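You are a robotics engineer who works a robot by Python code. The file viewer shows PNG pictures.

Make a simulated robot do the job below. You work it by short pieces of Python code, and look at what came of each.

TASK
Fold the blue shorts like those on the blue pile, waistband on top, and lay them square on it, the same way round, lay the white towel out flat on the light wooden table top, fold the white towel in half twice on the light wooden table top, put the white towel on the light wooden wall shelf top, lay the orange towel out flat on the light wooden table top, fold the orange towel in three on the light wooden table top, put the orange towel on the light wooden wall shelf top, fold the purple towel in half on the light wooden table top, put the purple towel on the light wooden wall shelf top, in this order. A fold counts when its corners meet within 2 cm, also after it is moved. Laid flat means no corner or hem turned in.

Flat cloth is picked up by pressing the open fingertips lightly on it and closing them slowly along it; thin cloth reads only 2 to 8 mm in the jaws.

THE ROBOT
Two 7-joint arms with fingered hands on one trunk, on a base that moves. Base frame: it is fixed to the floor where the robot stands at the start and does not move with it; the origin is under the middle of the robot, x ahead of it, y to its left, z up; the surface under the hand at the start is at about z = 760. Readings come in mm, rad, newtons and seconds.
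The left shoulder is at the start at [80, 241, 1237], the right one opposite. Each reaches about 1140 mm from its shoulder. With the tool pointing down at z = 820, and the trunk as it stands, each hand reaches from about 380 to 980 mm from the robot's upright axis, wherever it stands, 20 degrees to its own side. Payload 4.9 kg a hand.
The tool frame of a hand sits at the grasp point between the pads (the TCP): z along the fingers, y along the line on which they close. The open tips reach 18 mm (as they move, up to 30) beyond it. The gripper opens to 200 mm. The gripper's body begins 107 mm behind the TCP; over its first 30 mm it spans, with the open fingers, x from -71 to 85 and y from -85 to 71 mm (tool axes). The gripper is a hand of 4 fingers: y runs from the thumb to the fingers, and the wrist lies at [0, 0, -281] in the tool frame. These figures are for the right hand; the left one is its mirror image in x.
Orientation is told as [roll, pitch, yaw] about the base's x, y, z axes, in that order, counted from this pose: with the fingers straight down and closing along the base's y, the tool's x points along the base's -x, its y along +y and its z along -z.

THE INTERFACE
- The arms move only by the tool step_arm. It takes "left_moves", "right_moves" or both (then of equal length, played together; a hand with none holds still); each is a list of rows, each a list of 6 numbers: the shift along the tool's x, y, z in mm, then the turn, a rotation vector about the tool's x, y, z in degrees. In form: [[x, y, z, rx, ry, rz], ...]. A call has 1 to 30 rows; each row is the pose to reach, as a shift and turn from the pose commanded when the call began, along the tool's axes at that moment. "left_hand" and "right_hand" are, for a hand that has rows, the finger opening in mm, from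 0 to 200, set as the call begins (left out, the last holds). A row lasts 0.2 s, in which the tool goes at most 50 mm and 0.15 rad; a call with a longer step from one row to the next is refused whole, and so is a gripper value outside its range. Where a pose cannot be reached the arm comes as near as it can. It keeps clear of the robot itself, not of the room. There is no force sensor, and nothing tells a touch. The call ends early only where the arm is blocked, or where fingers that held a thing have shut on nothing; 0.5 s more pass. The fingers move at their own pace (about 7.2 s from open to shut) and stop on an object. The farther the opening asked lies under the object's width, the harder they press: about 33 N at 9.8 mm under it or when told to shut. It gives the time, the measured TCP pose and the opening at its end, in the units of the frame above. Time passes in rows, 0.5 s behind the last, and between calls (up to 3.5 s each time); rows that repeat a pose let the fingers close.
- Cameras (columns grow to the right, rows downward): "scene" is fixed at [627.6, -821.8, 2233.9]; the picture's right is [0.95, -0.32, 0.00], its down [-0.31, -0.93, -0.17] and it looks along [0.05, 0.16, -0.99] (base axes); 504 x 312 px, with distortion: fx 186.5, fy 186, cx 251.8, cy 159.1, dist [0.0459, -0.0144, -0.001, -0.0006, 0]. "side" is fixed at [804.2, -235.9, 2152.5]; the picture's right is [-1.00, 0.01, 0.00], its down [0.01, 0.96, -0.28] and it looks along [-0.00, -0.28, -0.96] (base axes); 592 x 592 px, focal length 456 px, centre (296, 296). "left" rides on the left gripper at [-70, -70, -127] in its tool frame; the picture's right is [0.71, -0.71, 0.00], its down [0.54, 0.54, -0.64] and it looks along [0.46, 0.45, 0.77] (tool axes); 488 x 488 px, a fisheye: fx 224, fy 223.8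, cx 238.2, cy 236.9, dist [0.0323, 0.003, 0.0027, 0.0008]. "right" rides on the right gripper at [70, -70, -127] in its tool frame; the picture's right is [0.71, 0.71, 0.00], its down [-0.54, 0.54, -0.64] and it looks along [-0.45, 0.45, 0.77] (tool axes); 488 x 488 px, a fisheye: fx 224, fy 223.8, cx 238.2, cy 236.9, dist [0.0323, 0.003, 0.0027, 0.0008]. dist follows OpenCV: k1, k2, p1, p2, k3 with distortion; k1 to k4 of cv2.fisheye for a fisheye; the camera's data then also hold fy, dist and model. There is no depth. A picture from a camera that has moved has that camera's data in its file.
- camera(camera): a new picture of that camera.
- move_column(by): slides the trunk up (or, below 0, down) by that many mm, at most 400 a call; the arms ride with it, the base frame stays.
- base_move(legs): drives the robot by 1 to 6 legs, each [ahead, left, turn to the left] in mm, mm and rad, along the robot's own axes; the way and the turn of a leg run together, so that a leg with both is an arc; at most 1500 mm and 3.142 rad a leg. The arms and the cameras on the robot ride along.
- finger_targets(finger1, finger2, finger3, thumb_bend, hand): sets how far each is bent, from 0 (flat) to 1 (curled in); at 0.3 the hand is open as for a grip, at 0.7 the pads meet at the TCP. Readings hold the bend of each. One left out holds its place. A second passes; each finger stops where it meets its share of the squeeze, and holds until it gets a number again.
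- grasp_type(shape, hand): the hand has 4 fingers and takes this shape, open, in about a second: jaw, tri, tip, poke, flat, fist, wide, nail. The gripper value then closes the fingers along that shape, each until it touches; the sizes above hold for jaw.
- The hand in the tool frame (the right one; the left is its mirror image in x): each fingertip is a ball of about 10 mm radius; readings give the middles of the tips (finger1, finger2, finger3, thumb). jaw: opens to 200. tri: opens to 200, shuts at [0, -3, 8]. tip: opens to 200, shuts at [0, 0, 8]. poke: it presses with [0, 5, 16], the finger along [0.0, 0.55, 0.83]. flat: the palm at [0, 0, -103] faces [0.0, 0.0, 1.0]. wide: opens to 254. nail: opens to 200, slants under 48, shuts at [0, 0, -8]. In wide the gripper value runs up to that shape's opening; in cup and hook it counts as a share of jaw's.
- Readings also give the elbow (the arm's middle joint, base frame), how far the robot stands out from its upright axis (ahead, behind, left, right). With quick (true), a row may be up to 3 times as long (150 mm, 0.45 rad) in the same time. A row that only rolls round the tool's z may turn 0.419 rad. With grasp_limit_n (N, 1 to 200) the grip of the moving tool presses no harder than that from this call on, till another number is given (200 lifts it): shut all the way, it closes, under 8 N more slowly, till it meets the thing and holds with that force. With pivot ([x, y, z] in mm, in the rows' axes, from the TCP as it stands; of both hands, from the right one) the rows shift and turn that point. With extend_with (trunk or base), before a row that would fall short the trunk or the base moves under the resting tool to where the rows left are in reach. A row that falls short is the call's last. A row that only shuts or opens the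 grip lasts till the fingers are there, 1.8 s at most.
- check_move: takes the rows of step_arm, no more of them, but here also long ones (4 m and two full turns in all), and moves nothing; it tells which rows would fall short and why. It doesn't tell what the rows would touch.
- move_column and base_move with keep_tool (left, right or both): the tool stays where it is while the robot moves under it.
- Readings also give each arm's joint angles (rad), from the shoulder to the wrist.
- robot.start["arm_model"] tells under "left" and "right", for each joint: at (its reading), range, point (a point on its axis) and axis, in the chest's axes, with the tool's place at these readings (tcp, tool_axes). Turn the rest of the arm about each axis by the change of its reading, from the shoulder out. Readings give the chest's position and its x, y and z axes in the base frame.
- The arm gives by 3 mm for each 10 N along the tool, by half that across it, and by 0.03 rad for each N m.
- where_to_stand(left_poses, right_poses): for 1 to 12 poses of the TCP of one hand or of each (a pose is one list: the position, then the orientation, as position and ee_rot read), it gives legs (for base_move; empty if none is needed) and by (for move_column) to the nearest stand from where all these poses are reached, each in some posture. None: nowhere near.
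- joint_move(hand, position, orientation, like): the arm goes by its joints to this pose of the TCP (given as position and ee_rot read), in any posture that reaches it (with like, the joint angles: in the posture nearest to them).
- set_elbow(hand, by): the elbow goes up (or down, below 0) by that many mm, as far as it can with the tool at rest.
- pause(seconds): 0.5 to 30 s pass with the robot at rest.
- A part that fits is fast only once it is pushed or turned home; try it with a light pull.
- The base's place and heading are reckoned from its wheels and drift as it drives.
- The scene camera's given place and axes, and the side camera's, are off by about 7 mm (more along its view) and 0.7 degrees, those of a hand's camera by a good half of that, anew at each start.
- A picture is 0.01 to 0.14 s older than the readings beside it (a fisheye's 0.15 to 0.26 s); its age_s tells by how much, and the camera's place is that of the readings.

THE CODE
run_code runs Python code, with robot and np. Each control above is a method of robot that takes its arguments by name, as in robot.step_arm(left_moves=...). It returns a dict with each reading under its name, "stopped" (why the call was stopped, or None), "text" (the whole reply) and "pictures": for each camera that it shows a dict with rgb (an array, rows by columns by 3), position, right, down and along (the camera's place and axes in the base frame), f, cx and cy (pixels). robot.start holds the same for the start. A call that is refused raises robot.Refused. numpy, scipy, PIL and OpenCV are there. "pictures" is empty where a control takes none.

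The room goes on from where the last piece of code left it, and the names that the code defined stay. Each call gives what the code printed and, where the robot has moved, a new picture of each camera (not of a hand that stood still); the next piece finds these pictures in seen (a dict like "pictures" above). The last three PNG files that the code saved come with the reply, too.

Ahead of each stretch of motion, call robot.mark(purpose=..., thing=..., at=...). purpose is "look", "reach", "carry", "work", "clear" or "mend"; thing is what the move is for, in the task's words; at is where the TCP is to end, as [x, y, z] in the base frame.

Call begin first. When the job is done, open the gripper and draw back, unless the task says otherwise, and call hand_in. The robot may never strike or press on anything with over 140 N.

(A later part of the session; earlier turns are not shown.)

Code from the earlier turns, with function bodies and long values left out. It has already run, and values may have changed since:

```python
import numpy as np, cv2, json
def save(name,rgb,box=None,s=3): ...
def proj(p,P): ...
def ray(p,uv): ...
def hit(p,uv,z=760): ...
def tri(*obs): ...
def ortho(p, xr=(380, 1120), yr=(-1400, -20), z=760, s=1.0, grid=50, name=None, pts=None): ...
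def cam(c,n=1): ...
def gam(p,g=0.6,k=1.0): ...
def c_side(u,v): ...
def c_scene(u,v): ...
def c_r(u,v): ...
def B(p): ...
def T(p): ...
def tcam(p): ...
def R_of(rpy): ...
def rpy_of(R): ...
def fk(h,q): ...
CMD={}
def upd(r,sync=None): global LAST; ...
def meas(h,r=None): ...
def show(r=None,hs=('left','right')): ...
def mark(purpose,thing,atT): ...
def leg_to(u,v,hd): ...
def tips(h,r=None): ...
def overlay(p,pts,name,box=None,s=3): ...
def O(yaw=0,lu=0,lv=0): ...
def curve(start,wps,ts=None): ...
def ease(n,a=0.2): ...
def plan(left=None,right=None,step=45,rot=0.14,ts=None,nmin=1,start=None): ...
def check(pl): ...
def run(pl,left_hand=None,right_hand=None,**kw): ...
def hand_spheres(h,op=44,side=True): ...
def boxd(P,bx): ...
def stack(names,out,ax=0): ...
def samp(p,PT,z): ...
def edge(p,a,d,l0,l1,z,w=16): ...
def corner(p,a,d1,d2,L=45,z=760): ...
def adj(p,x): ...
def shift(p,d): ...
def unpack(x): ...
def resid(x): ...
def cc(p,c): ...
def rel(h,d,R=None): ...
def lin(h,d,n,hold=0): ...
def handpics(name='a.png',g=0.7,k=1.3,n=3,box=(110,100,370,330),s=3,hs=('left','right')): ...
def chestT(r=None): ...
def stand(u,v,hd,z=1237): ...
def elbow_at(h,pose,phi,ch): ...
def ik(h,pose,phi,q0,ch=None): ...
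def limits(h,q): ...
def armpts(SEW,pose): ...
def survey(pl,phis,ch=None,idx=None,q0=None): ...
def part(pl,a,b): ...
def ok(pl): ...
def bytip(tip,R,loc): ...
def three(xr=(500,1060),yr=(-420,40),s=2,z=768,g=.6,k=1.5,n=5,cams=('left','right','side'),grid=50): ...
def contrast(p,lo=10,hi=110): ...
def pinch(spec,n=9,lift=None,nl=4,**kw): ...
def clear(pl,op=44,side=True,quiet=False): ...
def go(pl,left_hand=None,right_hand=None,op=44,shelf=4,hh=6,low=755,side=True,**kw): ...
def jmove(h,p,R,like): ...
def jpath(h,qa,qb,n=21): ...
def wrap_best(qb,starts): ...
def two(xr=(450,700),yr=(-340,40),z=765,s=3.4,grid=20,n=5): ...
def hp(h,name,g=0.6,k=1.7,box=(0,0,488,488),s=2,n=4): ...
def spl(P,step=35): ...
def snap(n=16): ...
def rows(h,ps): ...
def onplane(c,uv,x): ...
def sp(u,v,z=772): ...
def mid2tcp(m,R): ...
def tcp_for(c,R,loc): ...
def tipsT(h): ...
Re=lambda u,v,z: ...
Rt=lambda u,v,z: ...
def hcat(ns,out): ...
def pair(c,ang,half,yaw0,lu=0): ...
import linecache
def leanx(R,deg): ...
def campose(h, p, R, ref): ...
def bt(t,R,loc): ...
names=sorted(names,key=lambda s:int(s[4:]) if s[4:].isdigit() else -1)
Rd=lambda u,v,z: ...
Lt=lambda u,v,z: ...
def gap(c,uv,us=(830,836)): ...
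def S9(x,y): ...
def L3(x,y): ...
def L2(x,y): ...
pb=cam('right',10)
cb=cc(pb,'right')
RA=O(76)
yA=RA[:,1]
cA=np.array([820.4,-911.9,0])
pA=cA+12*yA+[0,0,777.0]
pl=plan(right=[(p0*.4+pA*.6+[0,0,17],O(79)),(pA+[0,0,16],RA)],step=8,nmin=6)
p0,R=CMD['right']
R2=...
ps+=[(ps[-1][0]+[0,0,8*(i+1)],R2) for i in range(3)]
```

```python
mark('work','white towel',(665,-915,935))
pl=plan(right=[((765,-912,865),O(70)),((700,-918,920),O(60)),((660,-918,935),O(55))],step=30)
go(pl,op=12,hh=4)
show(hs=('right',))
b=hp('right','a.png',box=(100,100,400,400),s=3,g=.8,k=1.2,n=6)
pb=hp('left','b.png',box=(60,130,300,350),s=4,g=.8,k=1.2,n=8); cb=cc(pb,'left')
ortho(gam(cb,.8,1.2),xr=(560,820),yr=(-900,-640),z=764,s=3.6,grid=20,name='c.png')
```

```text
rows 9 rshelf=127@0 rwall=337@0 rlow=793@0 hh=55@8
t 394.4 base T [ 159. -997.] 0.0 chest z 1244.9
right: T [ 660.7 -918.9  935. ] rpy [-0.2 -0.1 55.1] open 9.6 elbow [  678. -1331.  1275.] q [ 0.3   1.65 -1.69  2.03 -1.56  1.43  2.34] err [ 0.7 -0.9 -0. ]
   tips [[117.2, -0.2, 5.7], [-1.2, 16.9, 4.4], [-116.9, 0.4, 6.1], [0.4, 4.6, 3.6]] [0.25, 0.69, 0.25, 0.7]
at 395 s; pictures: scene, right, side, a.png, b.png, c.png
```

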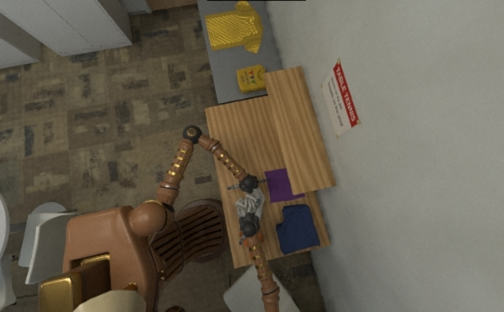

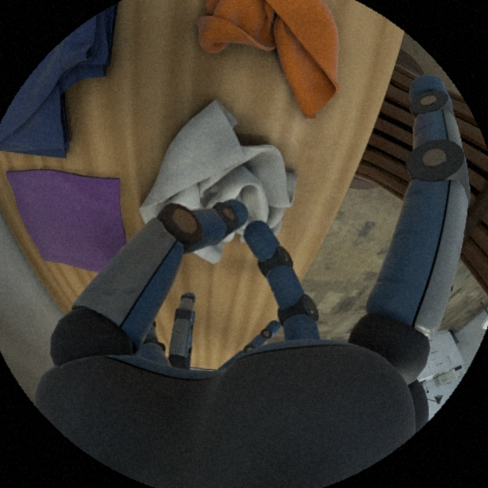

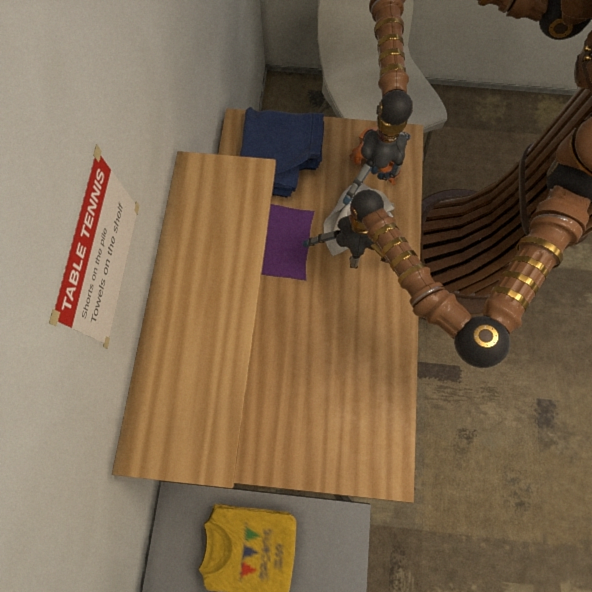

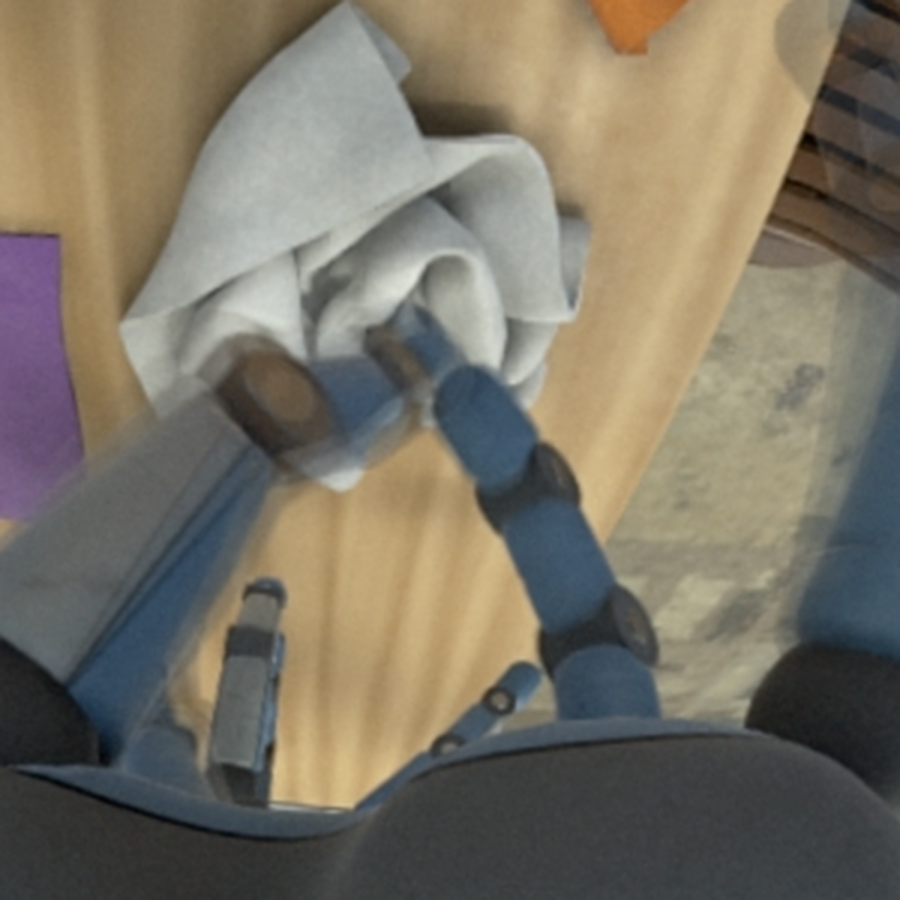

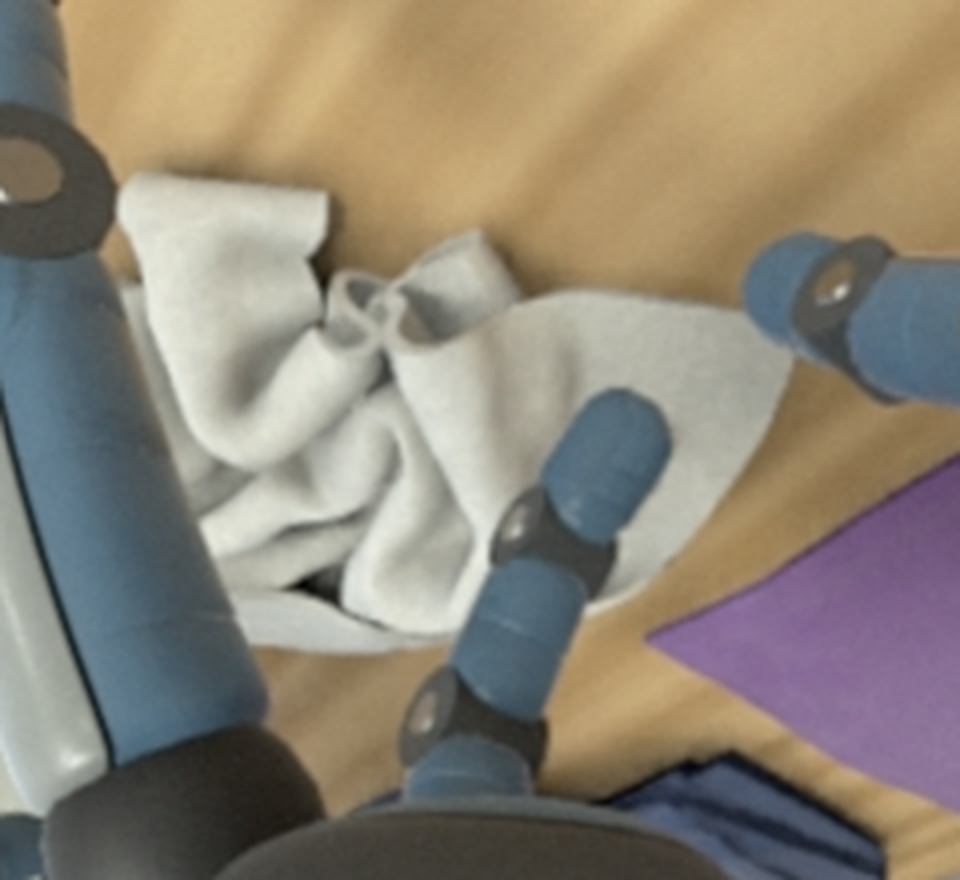

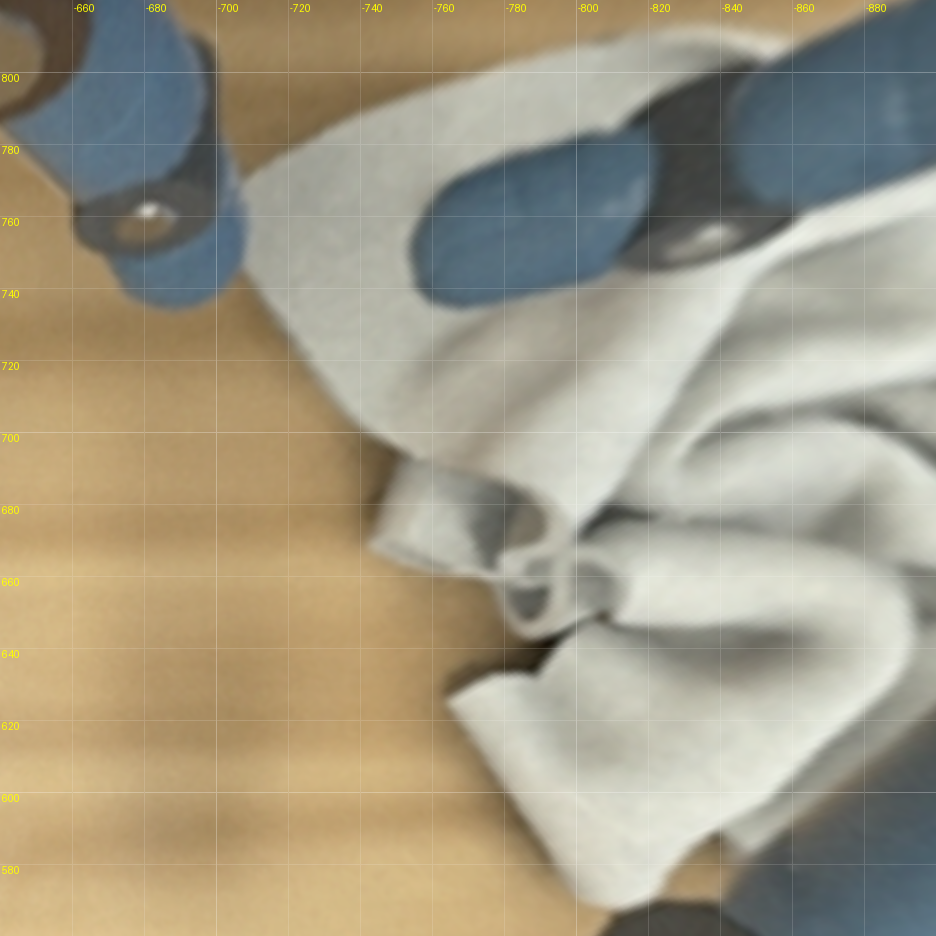

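```python
pr=cam('right',10); cr=cc(pr,'right')
ortho(gam(cr,.8,1.2),xr=(540,860),yr=(-1040,-680),z=775,s=2.9,grid=20,name='a.png')
save('b.png',gam(pr,.8,1.25)['rgb'],(120,80,320,280),5)
S1=snap(10); ortho(gam(S1,.9,1.2),xr=(540,860),yr=(-1040,-680),z=775,s=2.9,grid=20,name='c.png')
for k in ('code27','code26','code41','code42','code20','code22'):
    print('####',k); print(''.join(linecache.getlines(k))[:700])
```

```text
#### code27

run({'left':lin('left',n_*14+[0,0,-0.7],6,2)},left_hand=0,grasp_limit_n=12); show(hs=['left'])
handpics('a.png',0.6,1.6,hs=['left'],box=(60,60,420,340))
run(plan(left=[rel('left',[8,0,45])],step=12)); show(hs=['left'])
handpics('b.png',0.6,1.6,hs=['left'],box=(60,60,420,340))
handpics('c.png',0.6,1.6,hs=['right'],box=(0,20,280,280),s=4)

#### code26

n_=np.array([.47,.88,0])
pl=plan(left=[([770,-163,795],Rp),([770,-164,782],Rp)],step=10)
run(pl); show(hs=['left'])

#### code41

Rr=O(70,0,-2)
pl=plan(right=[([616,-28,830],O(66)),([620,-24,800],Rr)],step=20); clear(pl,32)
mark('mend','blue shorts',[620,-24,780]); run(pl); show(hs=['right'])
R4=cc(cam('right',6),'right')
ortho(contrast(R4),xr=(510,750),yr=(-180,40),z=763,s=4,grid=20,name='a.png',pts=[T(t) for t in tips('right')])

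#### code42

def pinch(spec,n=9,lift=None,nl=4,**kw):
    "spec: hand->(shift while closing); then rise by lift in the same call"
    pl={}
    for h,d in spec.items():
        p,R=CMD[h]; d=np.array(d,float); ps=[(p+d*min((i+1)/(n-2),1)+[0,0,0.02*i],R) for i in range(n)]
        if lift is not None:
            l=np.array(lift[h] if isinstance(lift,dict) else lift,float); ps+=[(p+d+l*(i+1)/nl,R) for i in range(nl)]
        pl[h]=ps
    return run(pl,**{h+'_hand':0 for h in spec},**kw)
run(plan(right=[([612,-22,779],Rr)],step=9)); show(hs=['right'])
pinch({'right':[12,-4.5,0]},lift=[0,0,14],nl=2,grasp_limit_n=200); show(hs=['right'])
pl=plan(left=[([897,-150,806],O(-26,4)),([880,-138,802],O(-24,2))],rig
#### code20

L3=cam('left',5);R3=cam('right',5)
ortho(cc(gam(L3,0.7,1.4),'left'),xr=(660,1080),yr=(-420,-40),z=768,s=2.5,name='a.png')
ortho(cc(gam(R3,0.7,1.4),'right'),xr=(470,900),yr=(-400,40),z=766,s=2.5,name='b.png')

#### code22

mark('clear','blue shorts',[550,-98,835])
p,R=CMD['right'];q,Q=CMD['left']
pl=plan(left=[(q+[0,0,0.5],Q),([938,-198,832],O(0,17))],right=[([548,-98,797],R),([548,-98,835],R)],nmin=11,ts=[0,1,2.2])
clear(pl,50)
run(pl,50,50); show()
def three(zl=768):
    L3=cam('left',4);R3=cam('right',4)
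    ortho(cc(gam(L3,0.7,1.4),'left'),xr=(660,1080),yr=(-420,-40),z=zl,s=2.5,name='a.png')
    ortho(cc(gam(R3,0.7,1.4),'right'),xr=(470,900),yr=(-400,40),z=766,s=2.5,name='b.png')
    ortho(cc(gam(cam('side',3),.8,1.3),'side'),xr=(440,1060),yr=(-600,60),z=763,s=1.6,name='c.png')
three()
at 395 s; pictures: a.png, b.png, c.png
```

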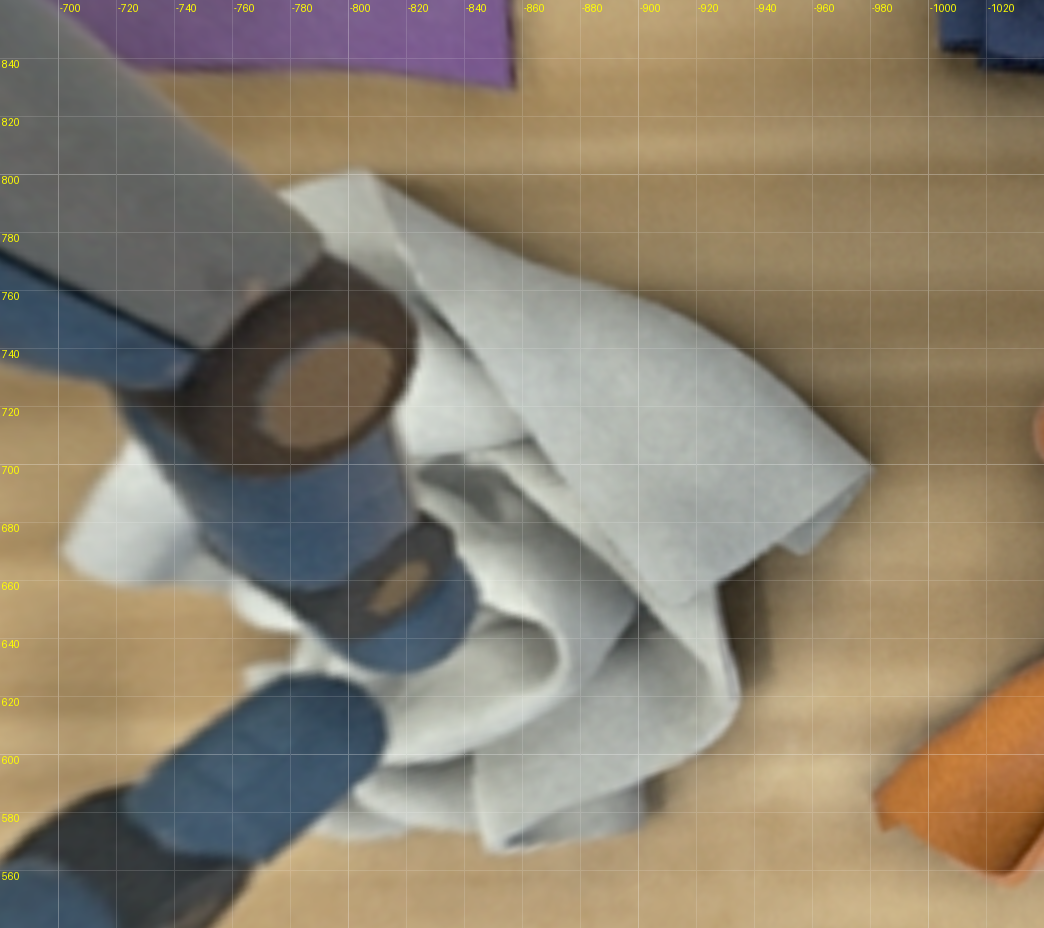

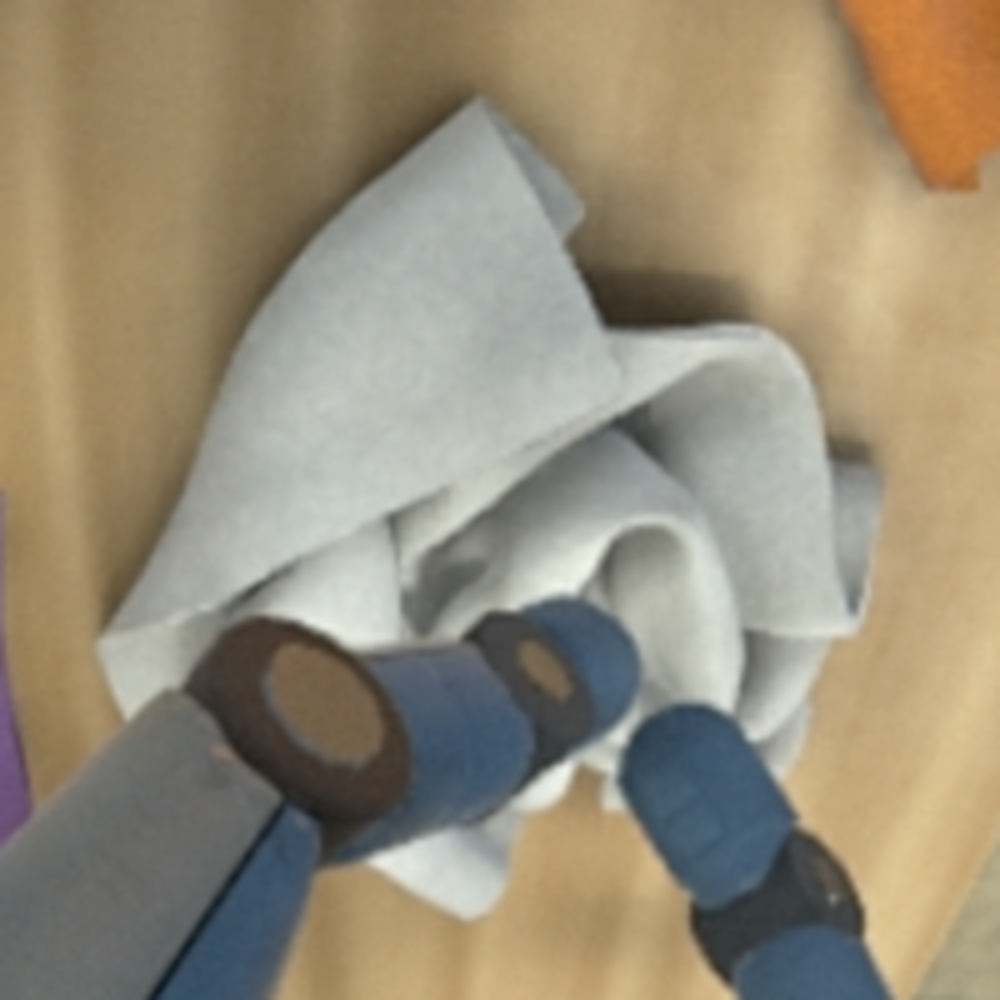

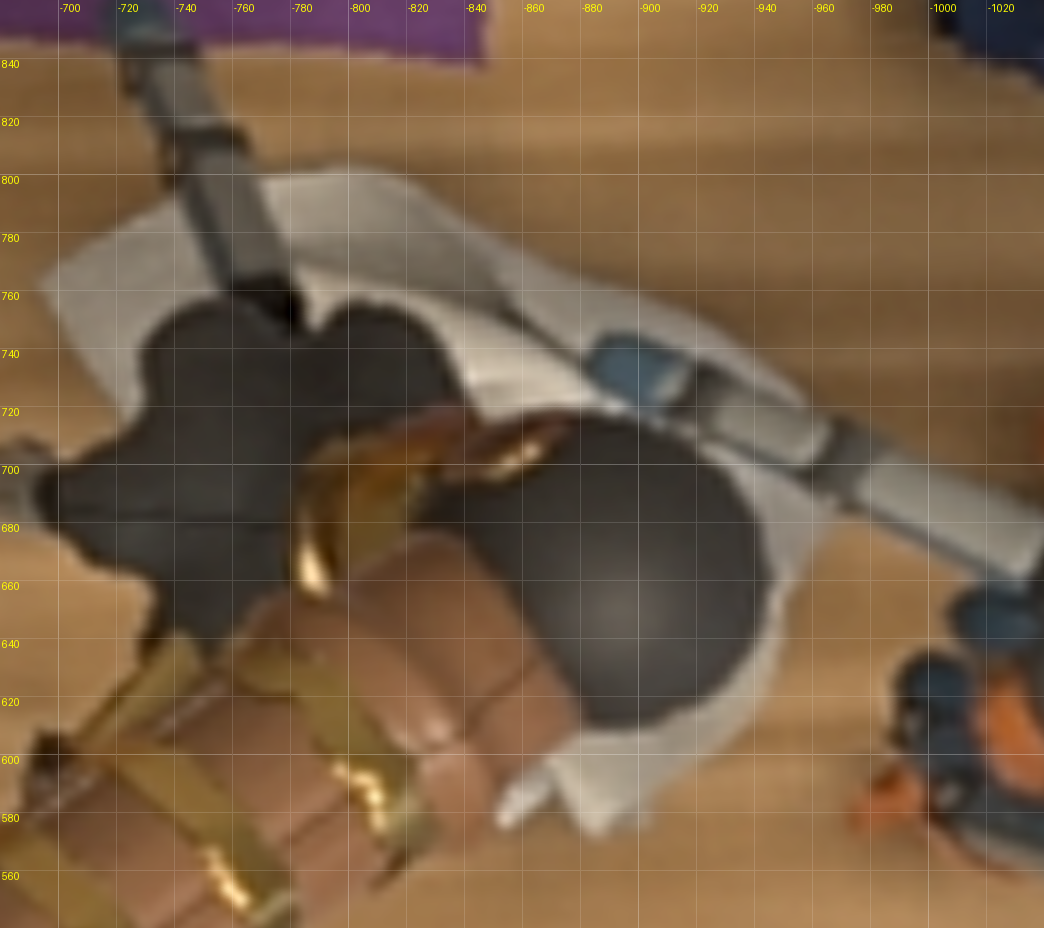

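```python
r=robot.camera(camera='right'); print(r['text'][:1500])
```

```text
taken
at 395 s; pictures: none, as the robot has not moved
```

```python
RB=O(174); yB=RB[:,1]; cB=np.array([761,-699,0.]); pB=cB+yB*49+[0,0,777.2]
print(pB,yB)
mark('reach','white towel',pB)
pl=plan(left=[(pB+[-22,30,66],O(177)),(pB+[-3,3,32],RB),(pB+[0,0,12],RB)],right=[((650,-950,937),O(52)),((643,-975,938),O(48)),((640,-985,938),O(45))],step=17)
pl['left']+=[(pB+[0,0,4],RB),(pB,RB)]; pl['right']+=[pl['right'][-1]]*2
go(pl,left_hand=58,right_hand=40,op=58,hh=8)
show(hs=('left','right'))
pb=hp('left','a.png',box=(110,110,350,330),s=4,g=.8,k=1.2,n=8)
pr=hp('right','b.png',box=(110,110,350,330),s=4,g=.8,k=1.2,n=8)
```

```text
[ 755.8781053  -747.73157287  777.2       ] [-0.10452846 -0.9945219   0.        ]
rows 11 lshelf=147@7 lwall=289@10 llow=759@10 rshelf=230@0 rwall=447@10 rlow=917@0 hh=40@4
t 397.6 base T [ 159. -997.] 0.0 chest z 1245.1
left: T [ 755.9 -748.4  780.8] rpy [ -0.2   0.1 174.1] open 59.2 elbow [ 520. -417. 1155.] q [ 0.97  1.39 -1.86  1.98  1.28 -1.38 -0.61] err [ 0.  -0.7  3.6]
   tips [[-145.5, 0.6, -13.6], [-0.5, 38.4, 7.7], [145.6, 0.6, -12.7], [0.0, -39.3, 7.8]] [0.0, 0.59, 0.0, 0.58]
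right: T [ 640.9 -985.7  937.5] rpy [ 0.1 -0.1 44.9] open 40.0 elbow [  659. -1397.  1282.] q [ 0.45  1.66 -1.69  2.18 -1.57  1.42  2.51] err [ 0.9 -0.7 -0.5]
   tips [[145.9, -0.2, -13.1], [0.0, 28.7, 7.6], [-146.4, 0.0, -13.3], [-0.6, -30.2, 8.6]] [0.0, 0.62, 0.0, 0.62]
at 398 s; pictures: scene, right, left, side, a.png, b.png
```

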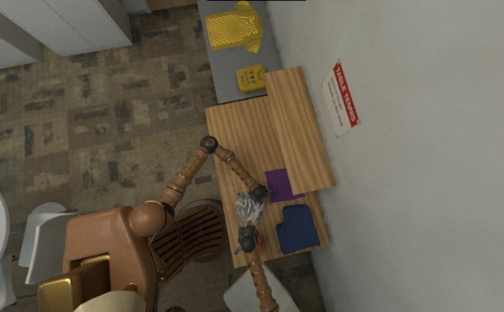

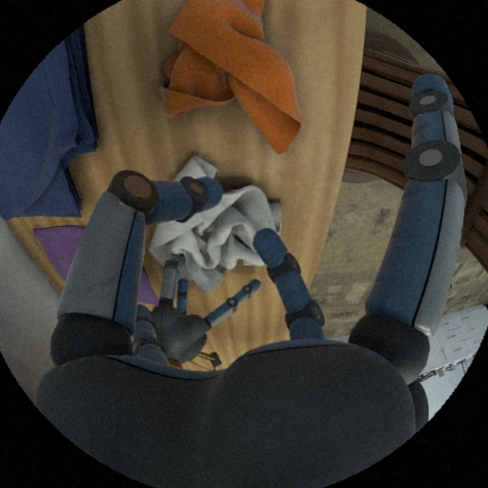

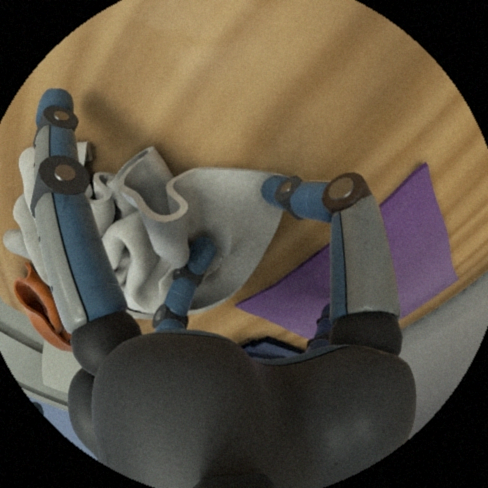

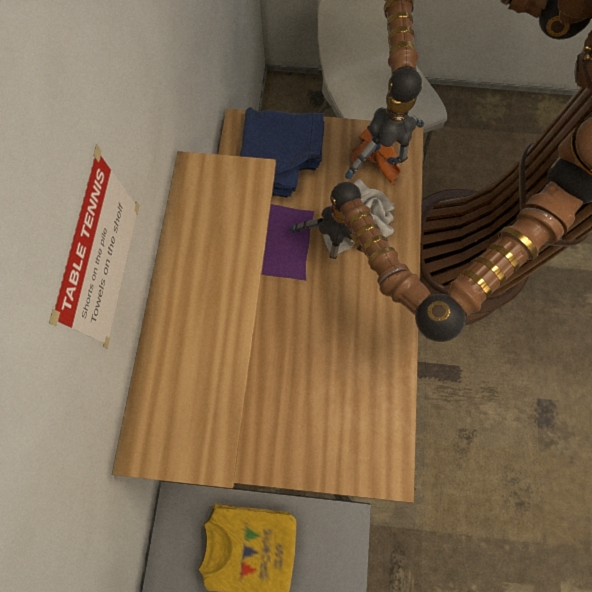

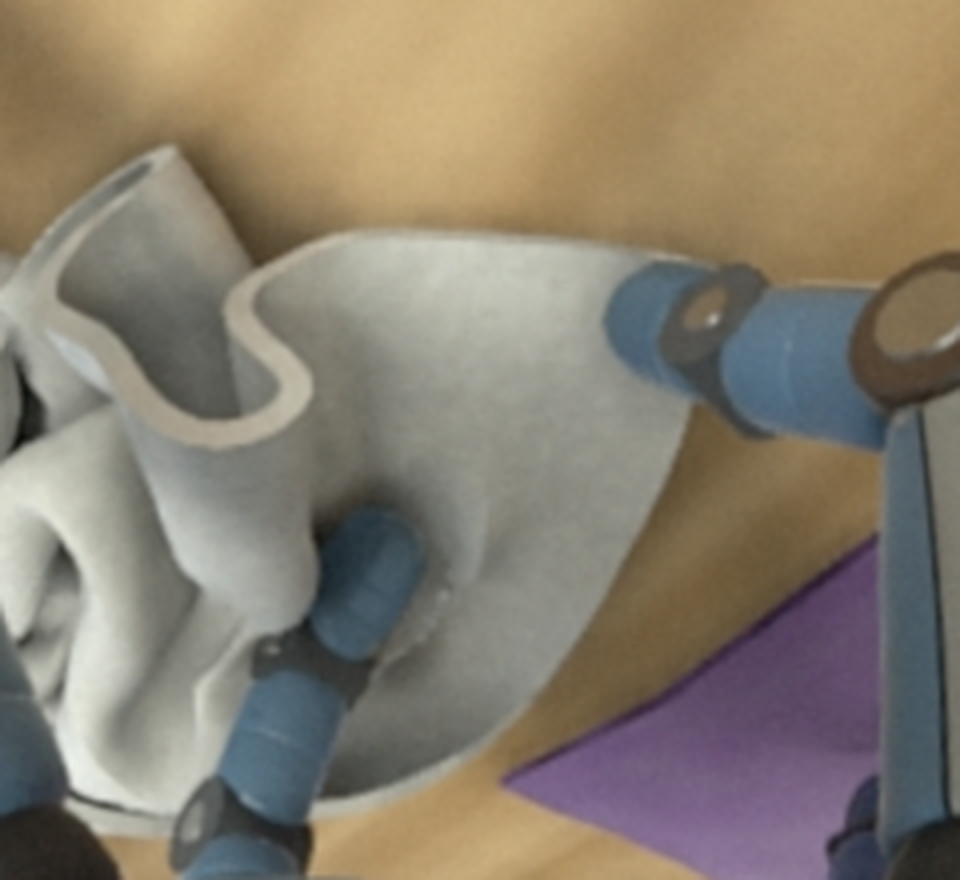

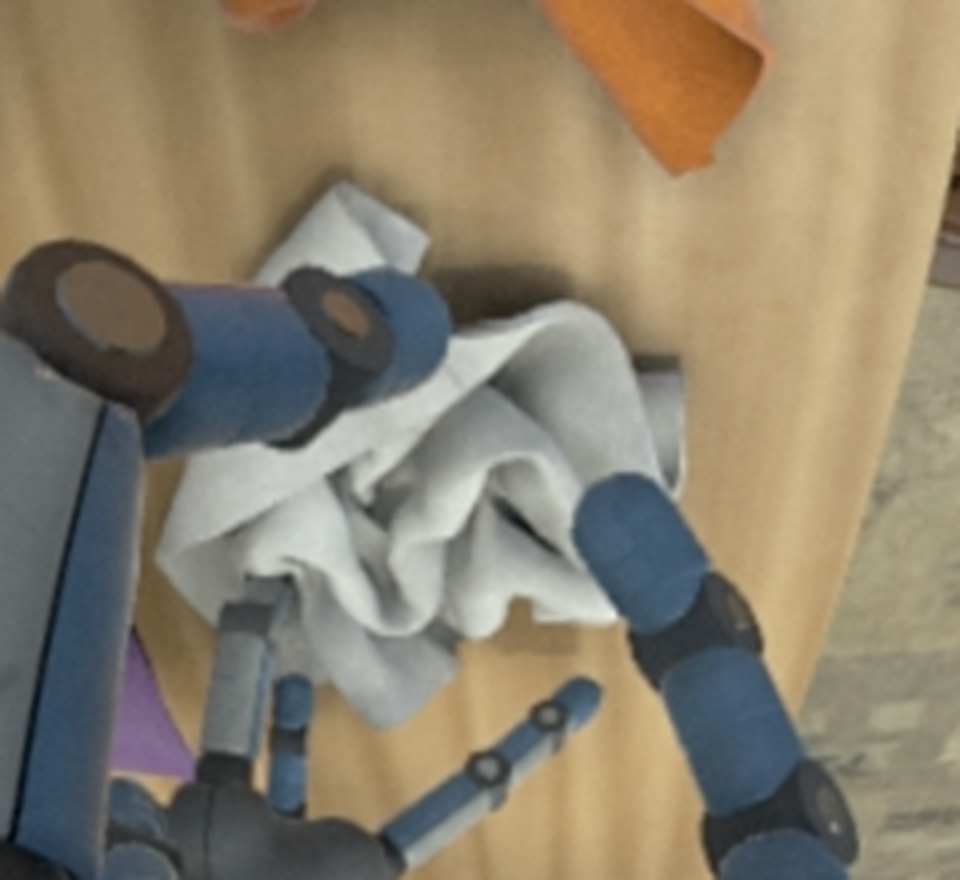

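```python
r=robot.finger_targets(hand='left',finger2=0.8,thumb_bend=0.8); upd(r)
print(r['text'][:900]); show(hs=('left',))
pb=hp('left','a.png',box=(110,110,350,330),s=4,g=.8,k=1.2,n=1)
```

```text
time: 398.8
left_position: [672.3, -824.3, 778.0]
left_ee_rot: [0.002, 0.002, 2.932]
left_opening: 131.8
left_shape: fingers
left_bend: [0.0, 0.68, 0.0, 0.68]
left_fingertips: [[-145.5, 0.6, -13.6], [0.4, 18.0, 5.6], [145.6, 0.6, -12.7], [0.0, -3.1, 2.6]]
left_joint angles: [0.976, 1.391, -1.868, 1.979, 1.278, -1.374, -0.614]
left_elbow: [472.0, -470.0, 1153.0]
right_position: [533.1, -1047.8, 937.7]
right_ee_rot: [0.002, -0.002, 0.677]
right_opening: 40.0
right_shape: tip
right_bend: [0.0, 0.62, 0.0, 0.62]
right_fingertips: [[145.9, -0.2, -13.1], [0.0, 28.7, 7.6], [-146.4, 0.0, -13.3], [-0.6, -30.2, 8.6]]
right_joint angles: [0.45, 1.665, -1.689, 2.185, -1.566, 1.415, 2.515]
right_elbow: [507.0, -1459.0, 1283.0]
trunk travel left (down, up): [-263.0, 577.0]
robot x, y, heading: [53.1, -1008.0, -0.106]
stands out: [760.0, 300.0, 660.0, 470.0]
chest position: [58.9, -1008.9, 1244.9]
chest
t 398.8 base T [ 159. -997.] 0.0 chest z 1244.9
left: T [ 755.7 -748.5  778. ] rpy [  0.1   0.1 174.1] open 131.8 elbow [ 519. -417. 1153.] q [ 0.98  1.39 -1.87  1.98  1.28 -1.37 -0.61] err [-0.1 -0.8  0.8]
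   tips [[-145.5, 0.6, -13.6], [0.4, 18.0, 5.6], [145.6, 0.6, -12.7], [0.0, -3.1, 2.6]] [0.0, 0.68, 0.0, 0.68]
at 399 s; pictures: scene, left, side, a.png
```

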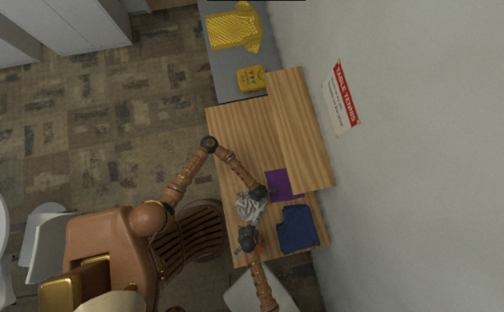

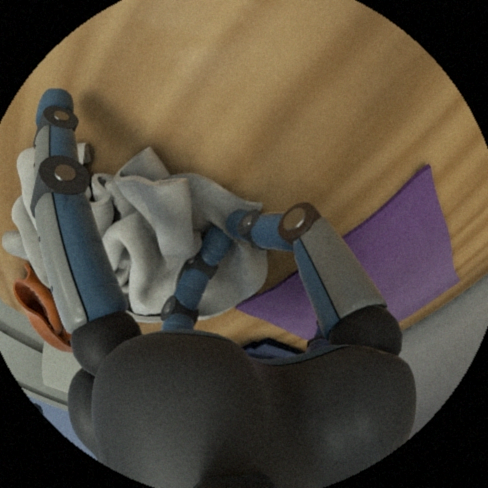

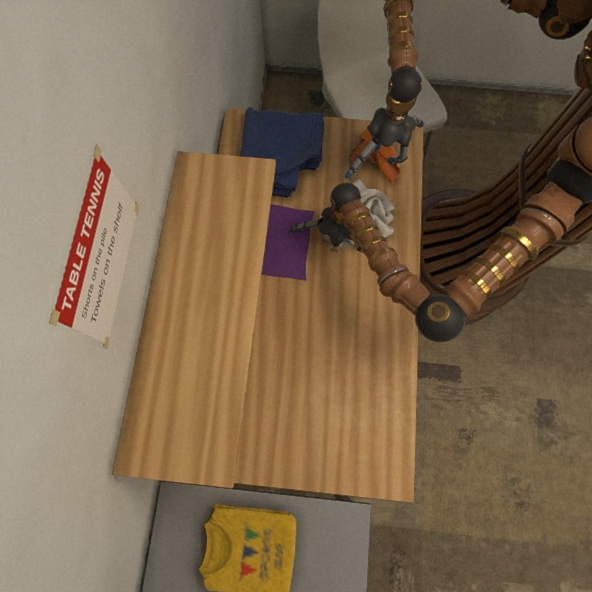

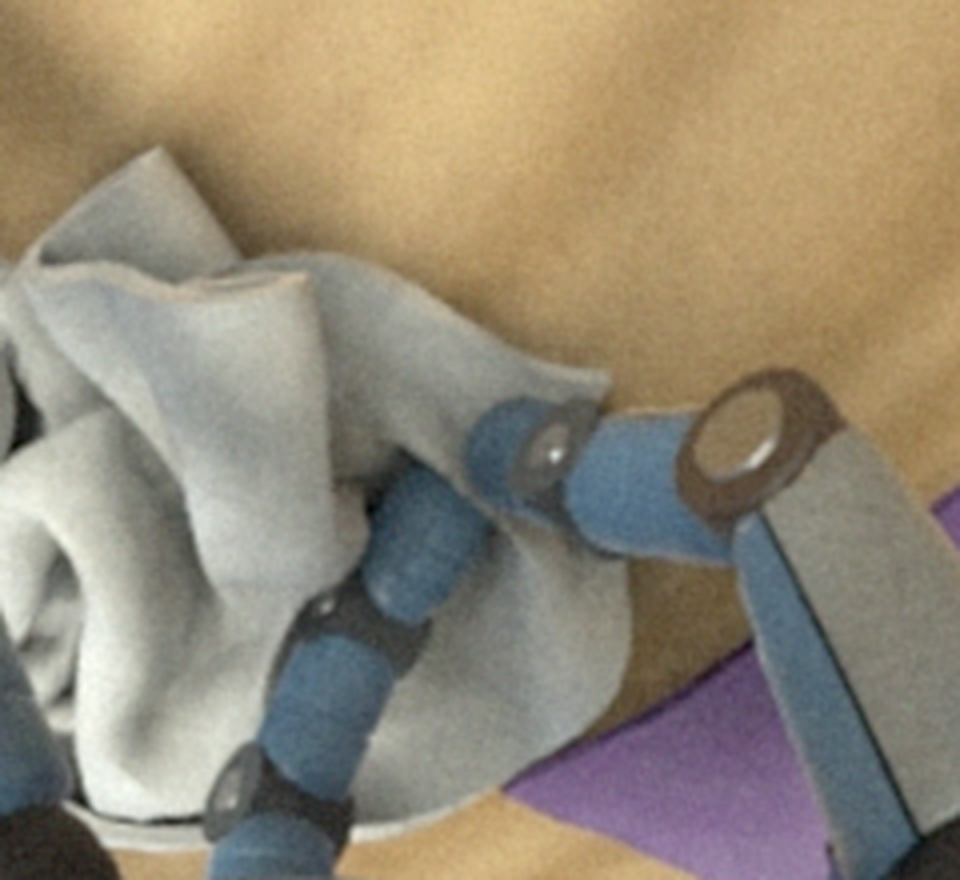

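```python
p,R=CMD['left']
mark('carry','white towel',p+[0,8,42])
run({'left':[(p+np.array(d,float),R) for d in [(0,0,6),(0,1,16),(0,4,29),(0,8,42)]]})
show(hs=('left',))
pb=hp('left','a.png',box=(170,160,310,290),s=7,g=.8,k=1.3,n=10)
pr=hp('right','b.png',box=(130,210,260,340),s=7,g=.8,k=1.3,n=10)
```

```text
t 400.3 base T [ 159. -997.] 0.0 chest z 1244.1
left: T [ 756.3 -739.9  818.6] rpy [  0.    0.1 174.1] open 131.8 elbow [ 515. -408. 1178.] q [ 1.    1.44 -1.81  2.01  1.34 -1.41 -0.62] err [ 0.5 -0.2 -0.6]
   tips [[-145.5, 0.6, -13.6], [0.4, 18.0, 5.6], [145.6, 0.6, -12.7], [0.0, -3.1, 2.6]] [0.0, 0.68, 0.0, 0.68]
at 401 s; pictures: scene, left, side, a.png, b.png
```

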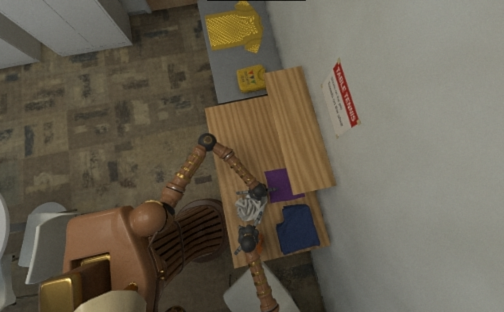

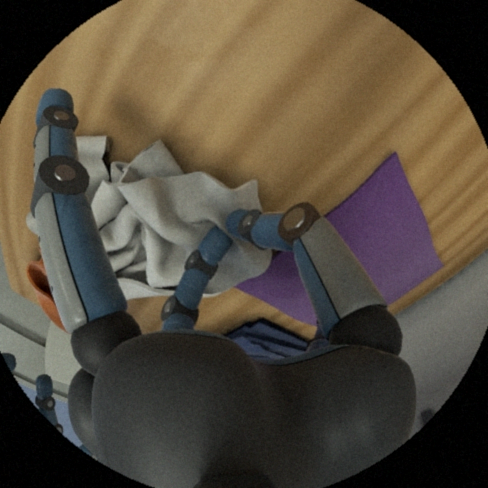

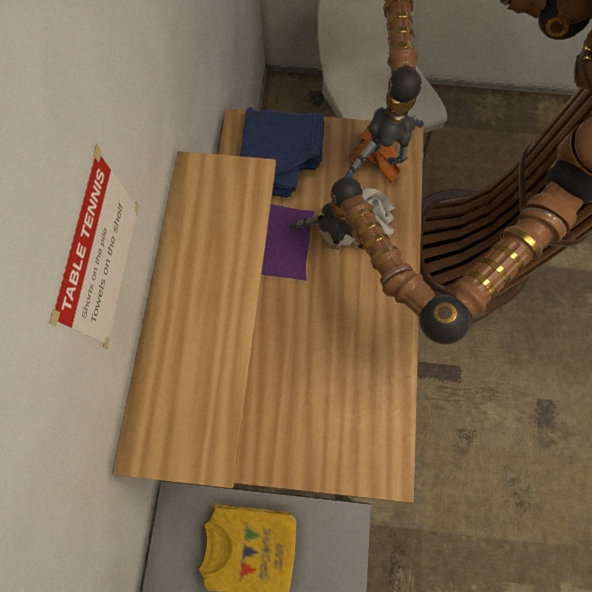

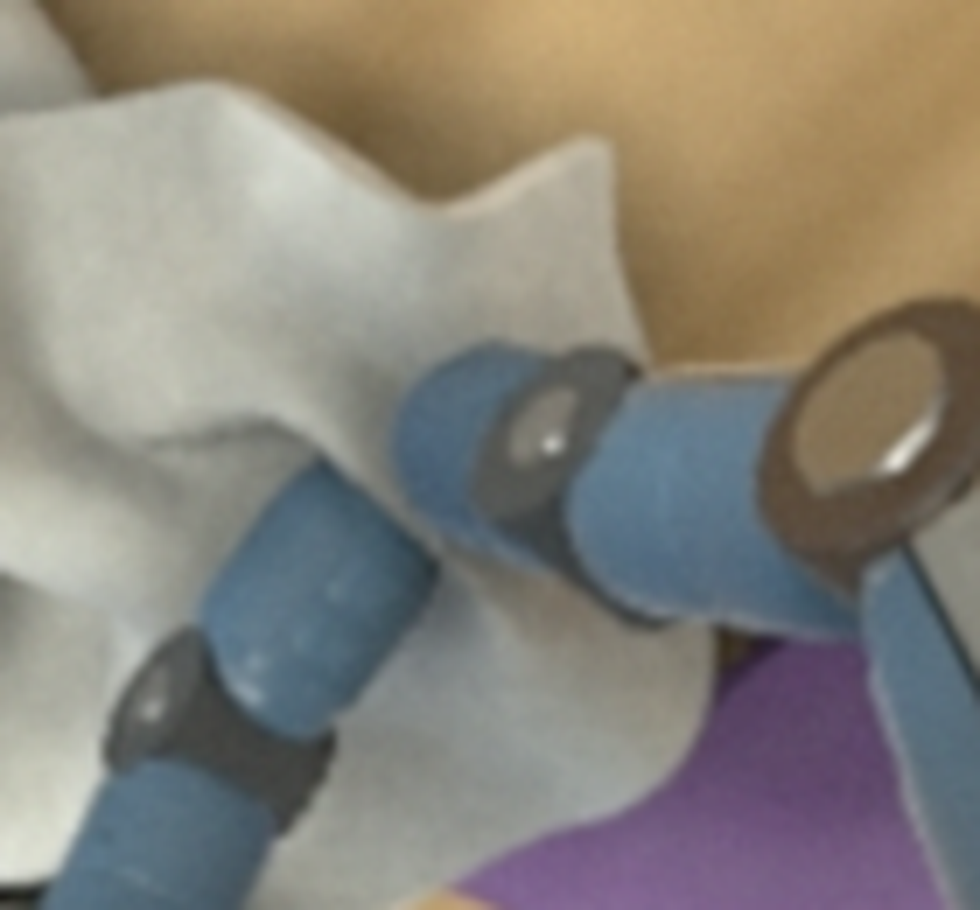

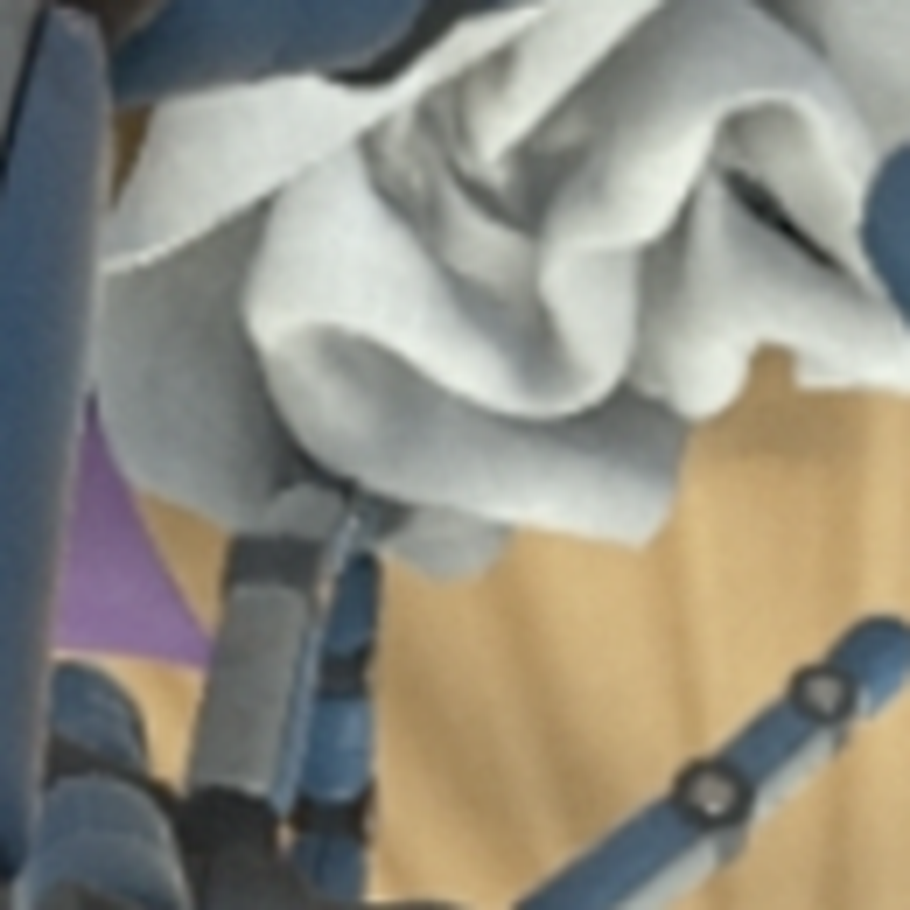

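```python
mark('work','white towel',(690,-600,1170))
pl=plan(left=[((740,-700,930),O(176)),((712,-640,1070),O(180,5)),((690,-600,1170),O(180,10))],
        right=[((640,-975,945),O(45)),((650,-930,965),O(45,0,8)),((660,-880,985),O(45,0,18))],step=36)
go(pl,op=40,hh=8)
show(hs=('left','right'))
pb=hp('left','a.png',box=(44,44,444,444),s=2,g=.8,k=1.2,n=3)
pr=hp('right','b.png',box=(44,44,444,444),s=2,g=.8,k=1.2,n=3)
```

```text
rows 13 lshelf=77@7 lwall=290@0 llow=813@0 rshelf=182@12 rwall=427@12 rlow=922@0 hh=62@0
t 403.7 base T [ 159. -997.] 0.0 chest z 1244.7
left: T [ 690.2 -600.3 1169.7] rpy [ -0.1  10.2 180. ] open 131.8 elbow [ 335. -332. 1356.] q [ 1.44  1.78 -1.17  2.18  1.84 -1.64 -0.76] err [ 0.2 -0.3 -0.3]
   tips [[-145.5, 0.6, -13.6], [0.4, 18.0, 5.6], [145.6, 0.6, -12.7], [0.0, -3.1, 2.6]] [0.0, 0.68, 0.0, 0.68]
right: T [ 660.8 -880.5  984.3] rpy [ 13.  -12.5  43.6] open 40.0 elbow [  664. -1384.  1254.] q [ 0.42  1.59 -1.56  2.11 -1.59  1.25  2.48] err [ 0.8 -0.5 -0.7]
   tips [[145.9, -0.2, -13.1], [0.0, 28.7, 7.6], [-146.4, 0.0, -13.3], [-0.6, -30.2, 8.6]] [0.0, 0.62, 0.0, 0.62]
at 405 s; pictures: scene, right, left, side, a.png, b.png
```

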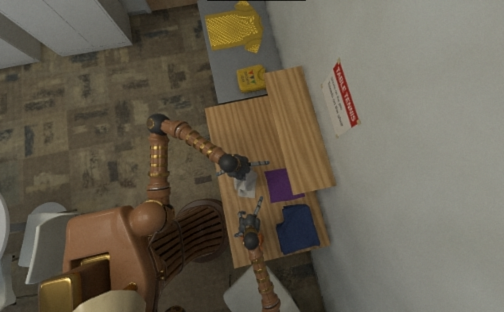

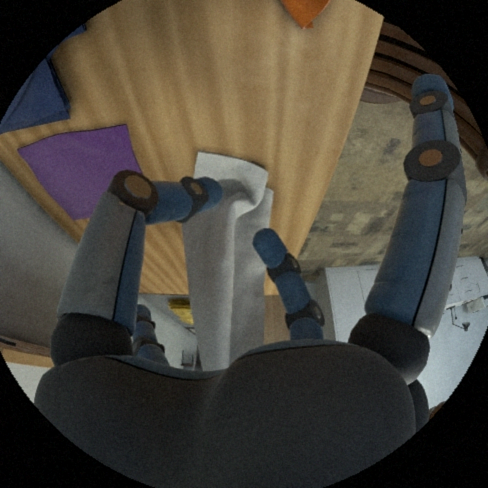

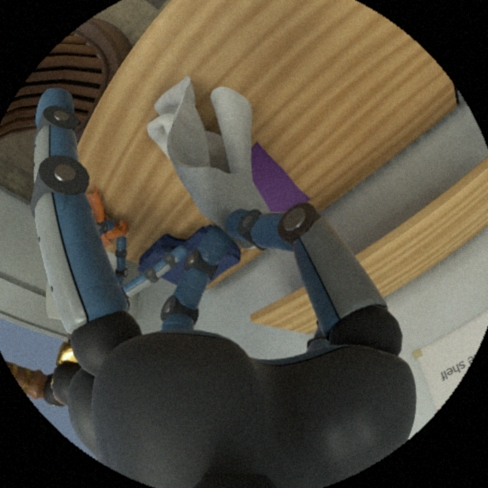

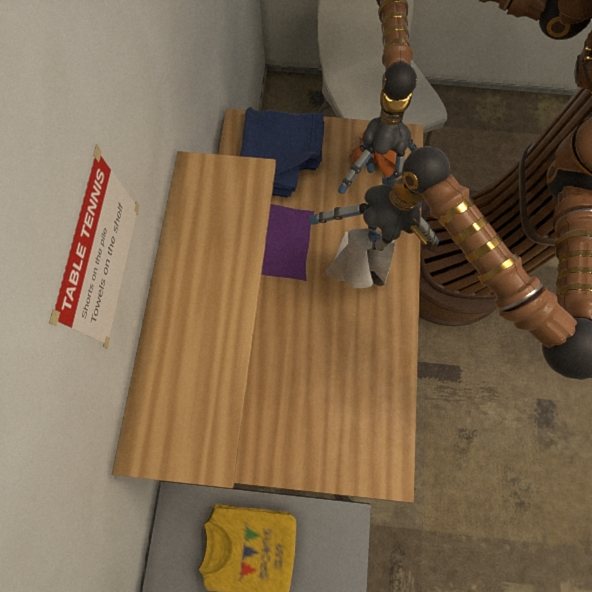

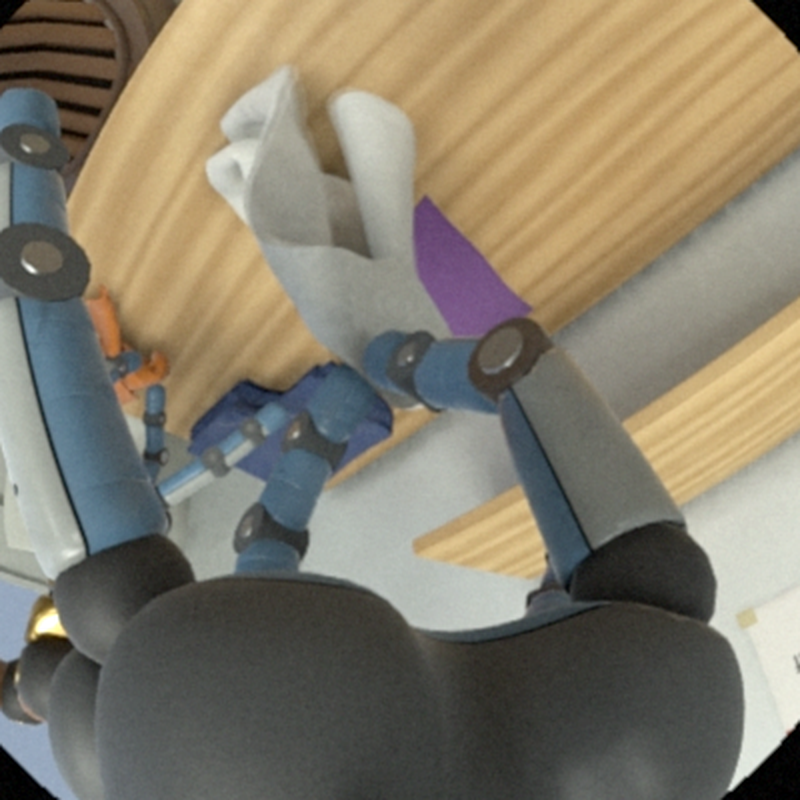

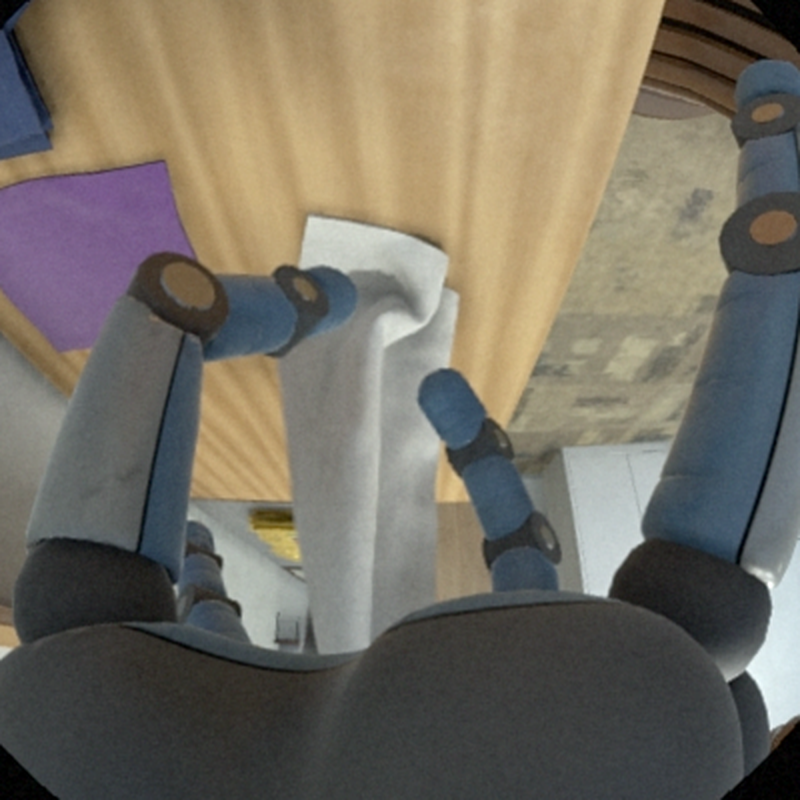

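```python
ps_=cam('side',16); S1=cc(ps_,'side'); save('a.png',gam(ps_,.9,1.2)['rgb'],(310,205,410,305),9)
pb=hp('left','b.png',box=(135,65,285,235),s=6,g=.9,k=1.2,n=10); cb=cc(pb,'left')
pr=hp('right','c.png',box=(160,135,300,380),s=4,g=.9,k=1.3,n=10); cr=cc(pr,'right')
print(cb['position'],cr['position'],S1['position'])
for uv in ((198,152),(267,170),(273,190)): print(uv,hit(cr,uv,765))
```

```text
[ 595.0728815  -528.94375244 1286.55738528] [  660.51700102 -1009.6623167   1074.06161596] [ 822.40088952 -140.09261842 2155.04943232]
(198, 152) [ 726.69202005 -781.4567381   765.        ]
(267, 170) [ 607.05385099 -739.01809135  765.        ]
(273, 190) [ 589.89498129 -686.20399922  765.        ]
at 407 s; pictures: a.png, b.png, c.png
```

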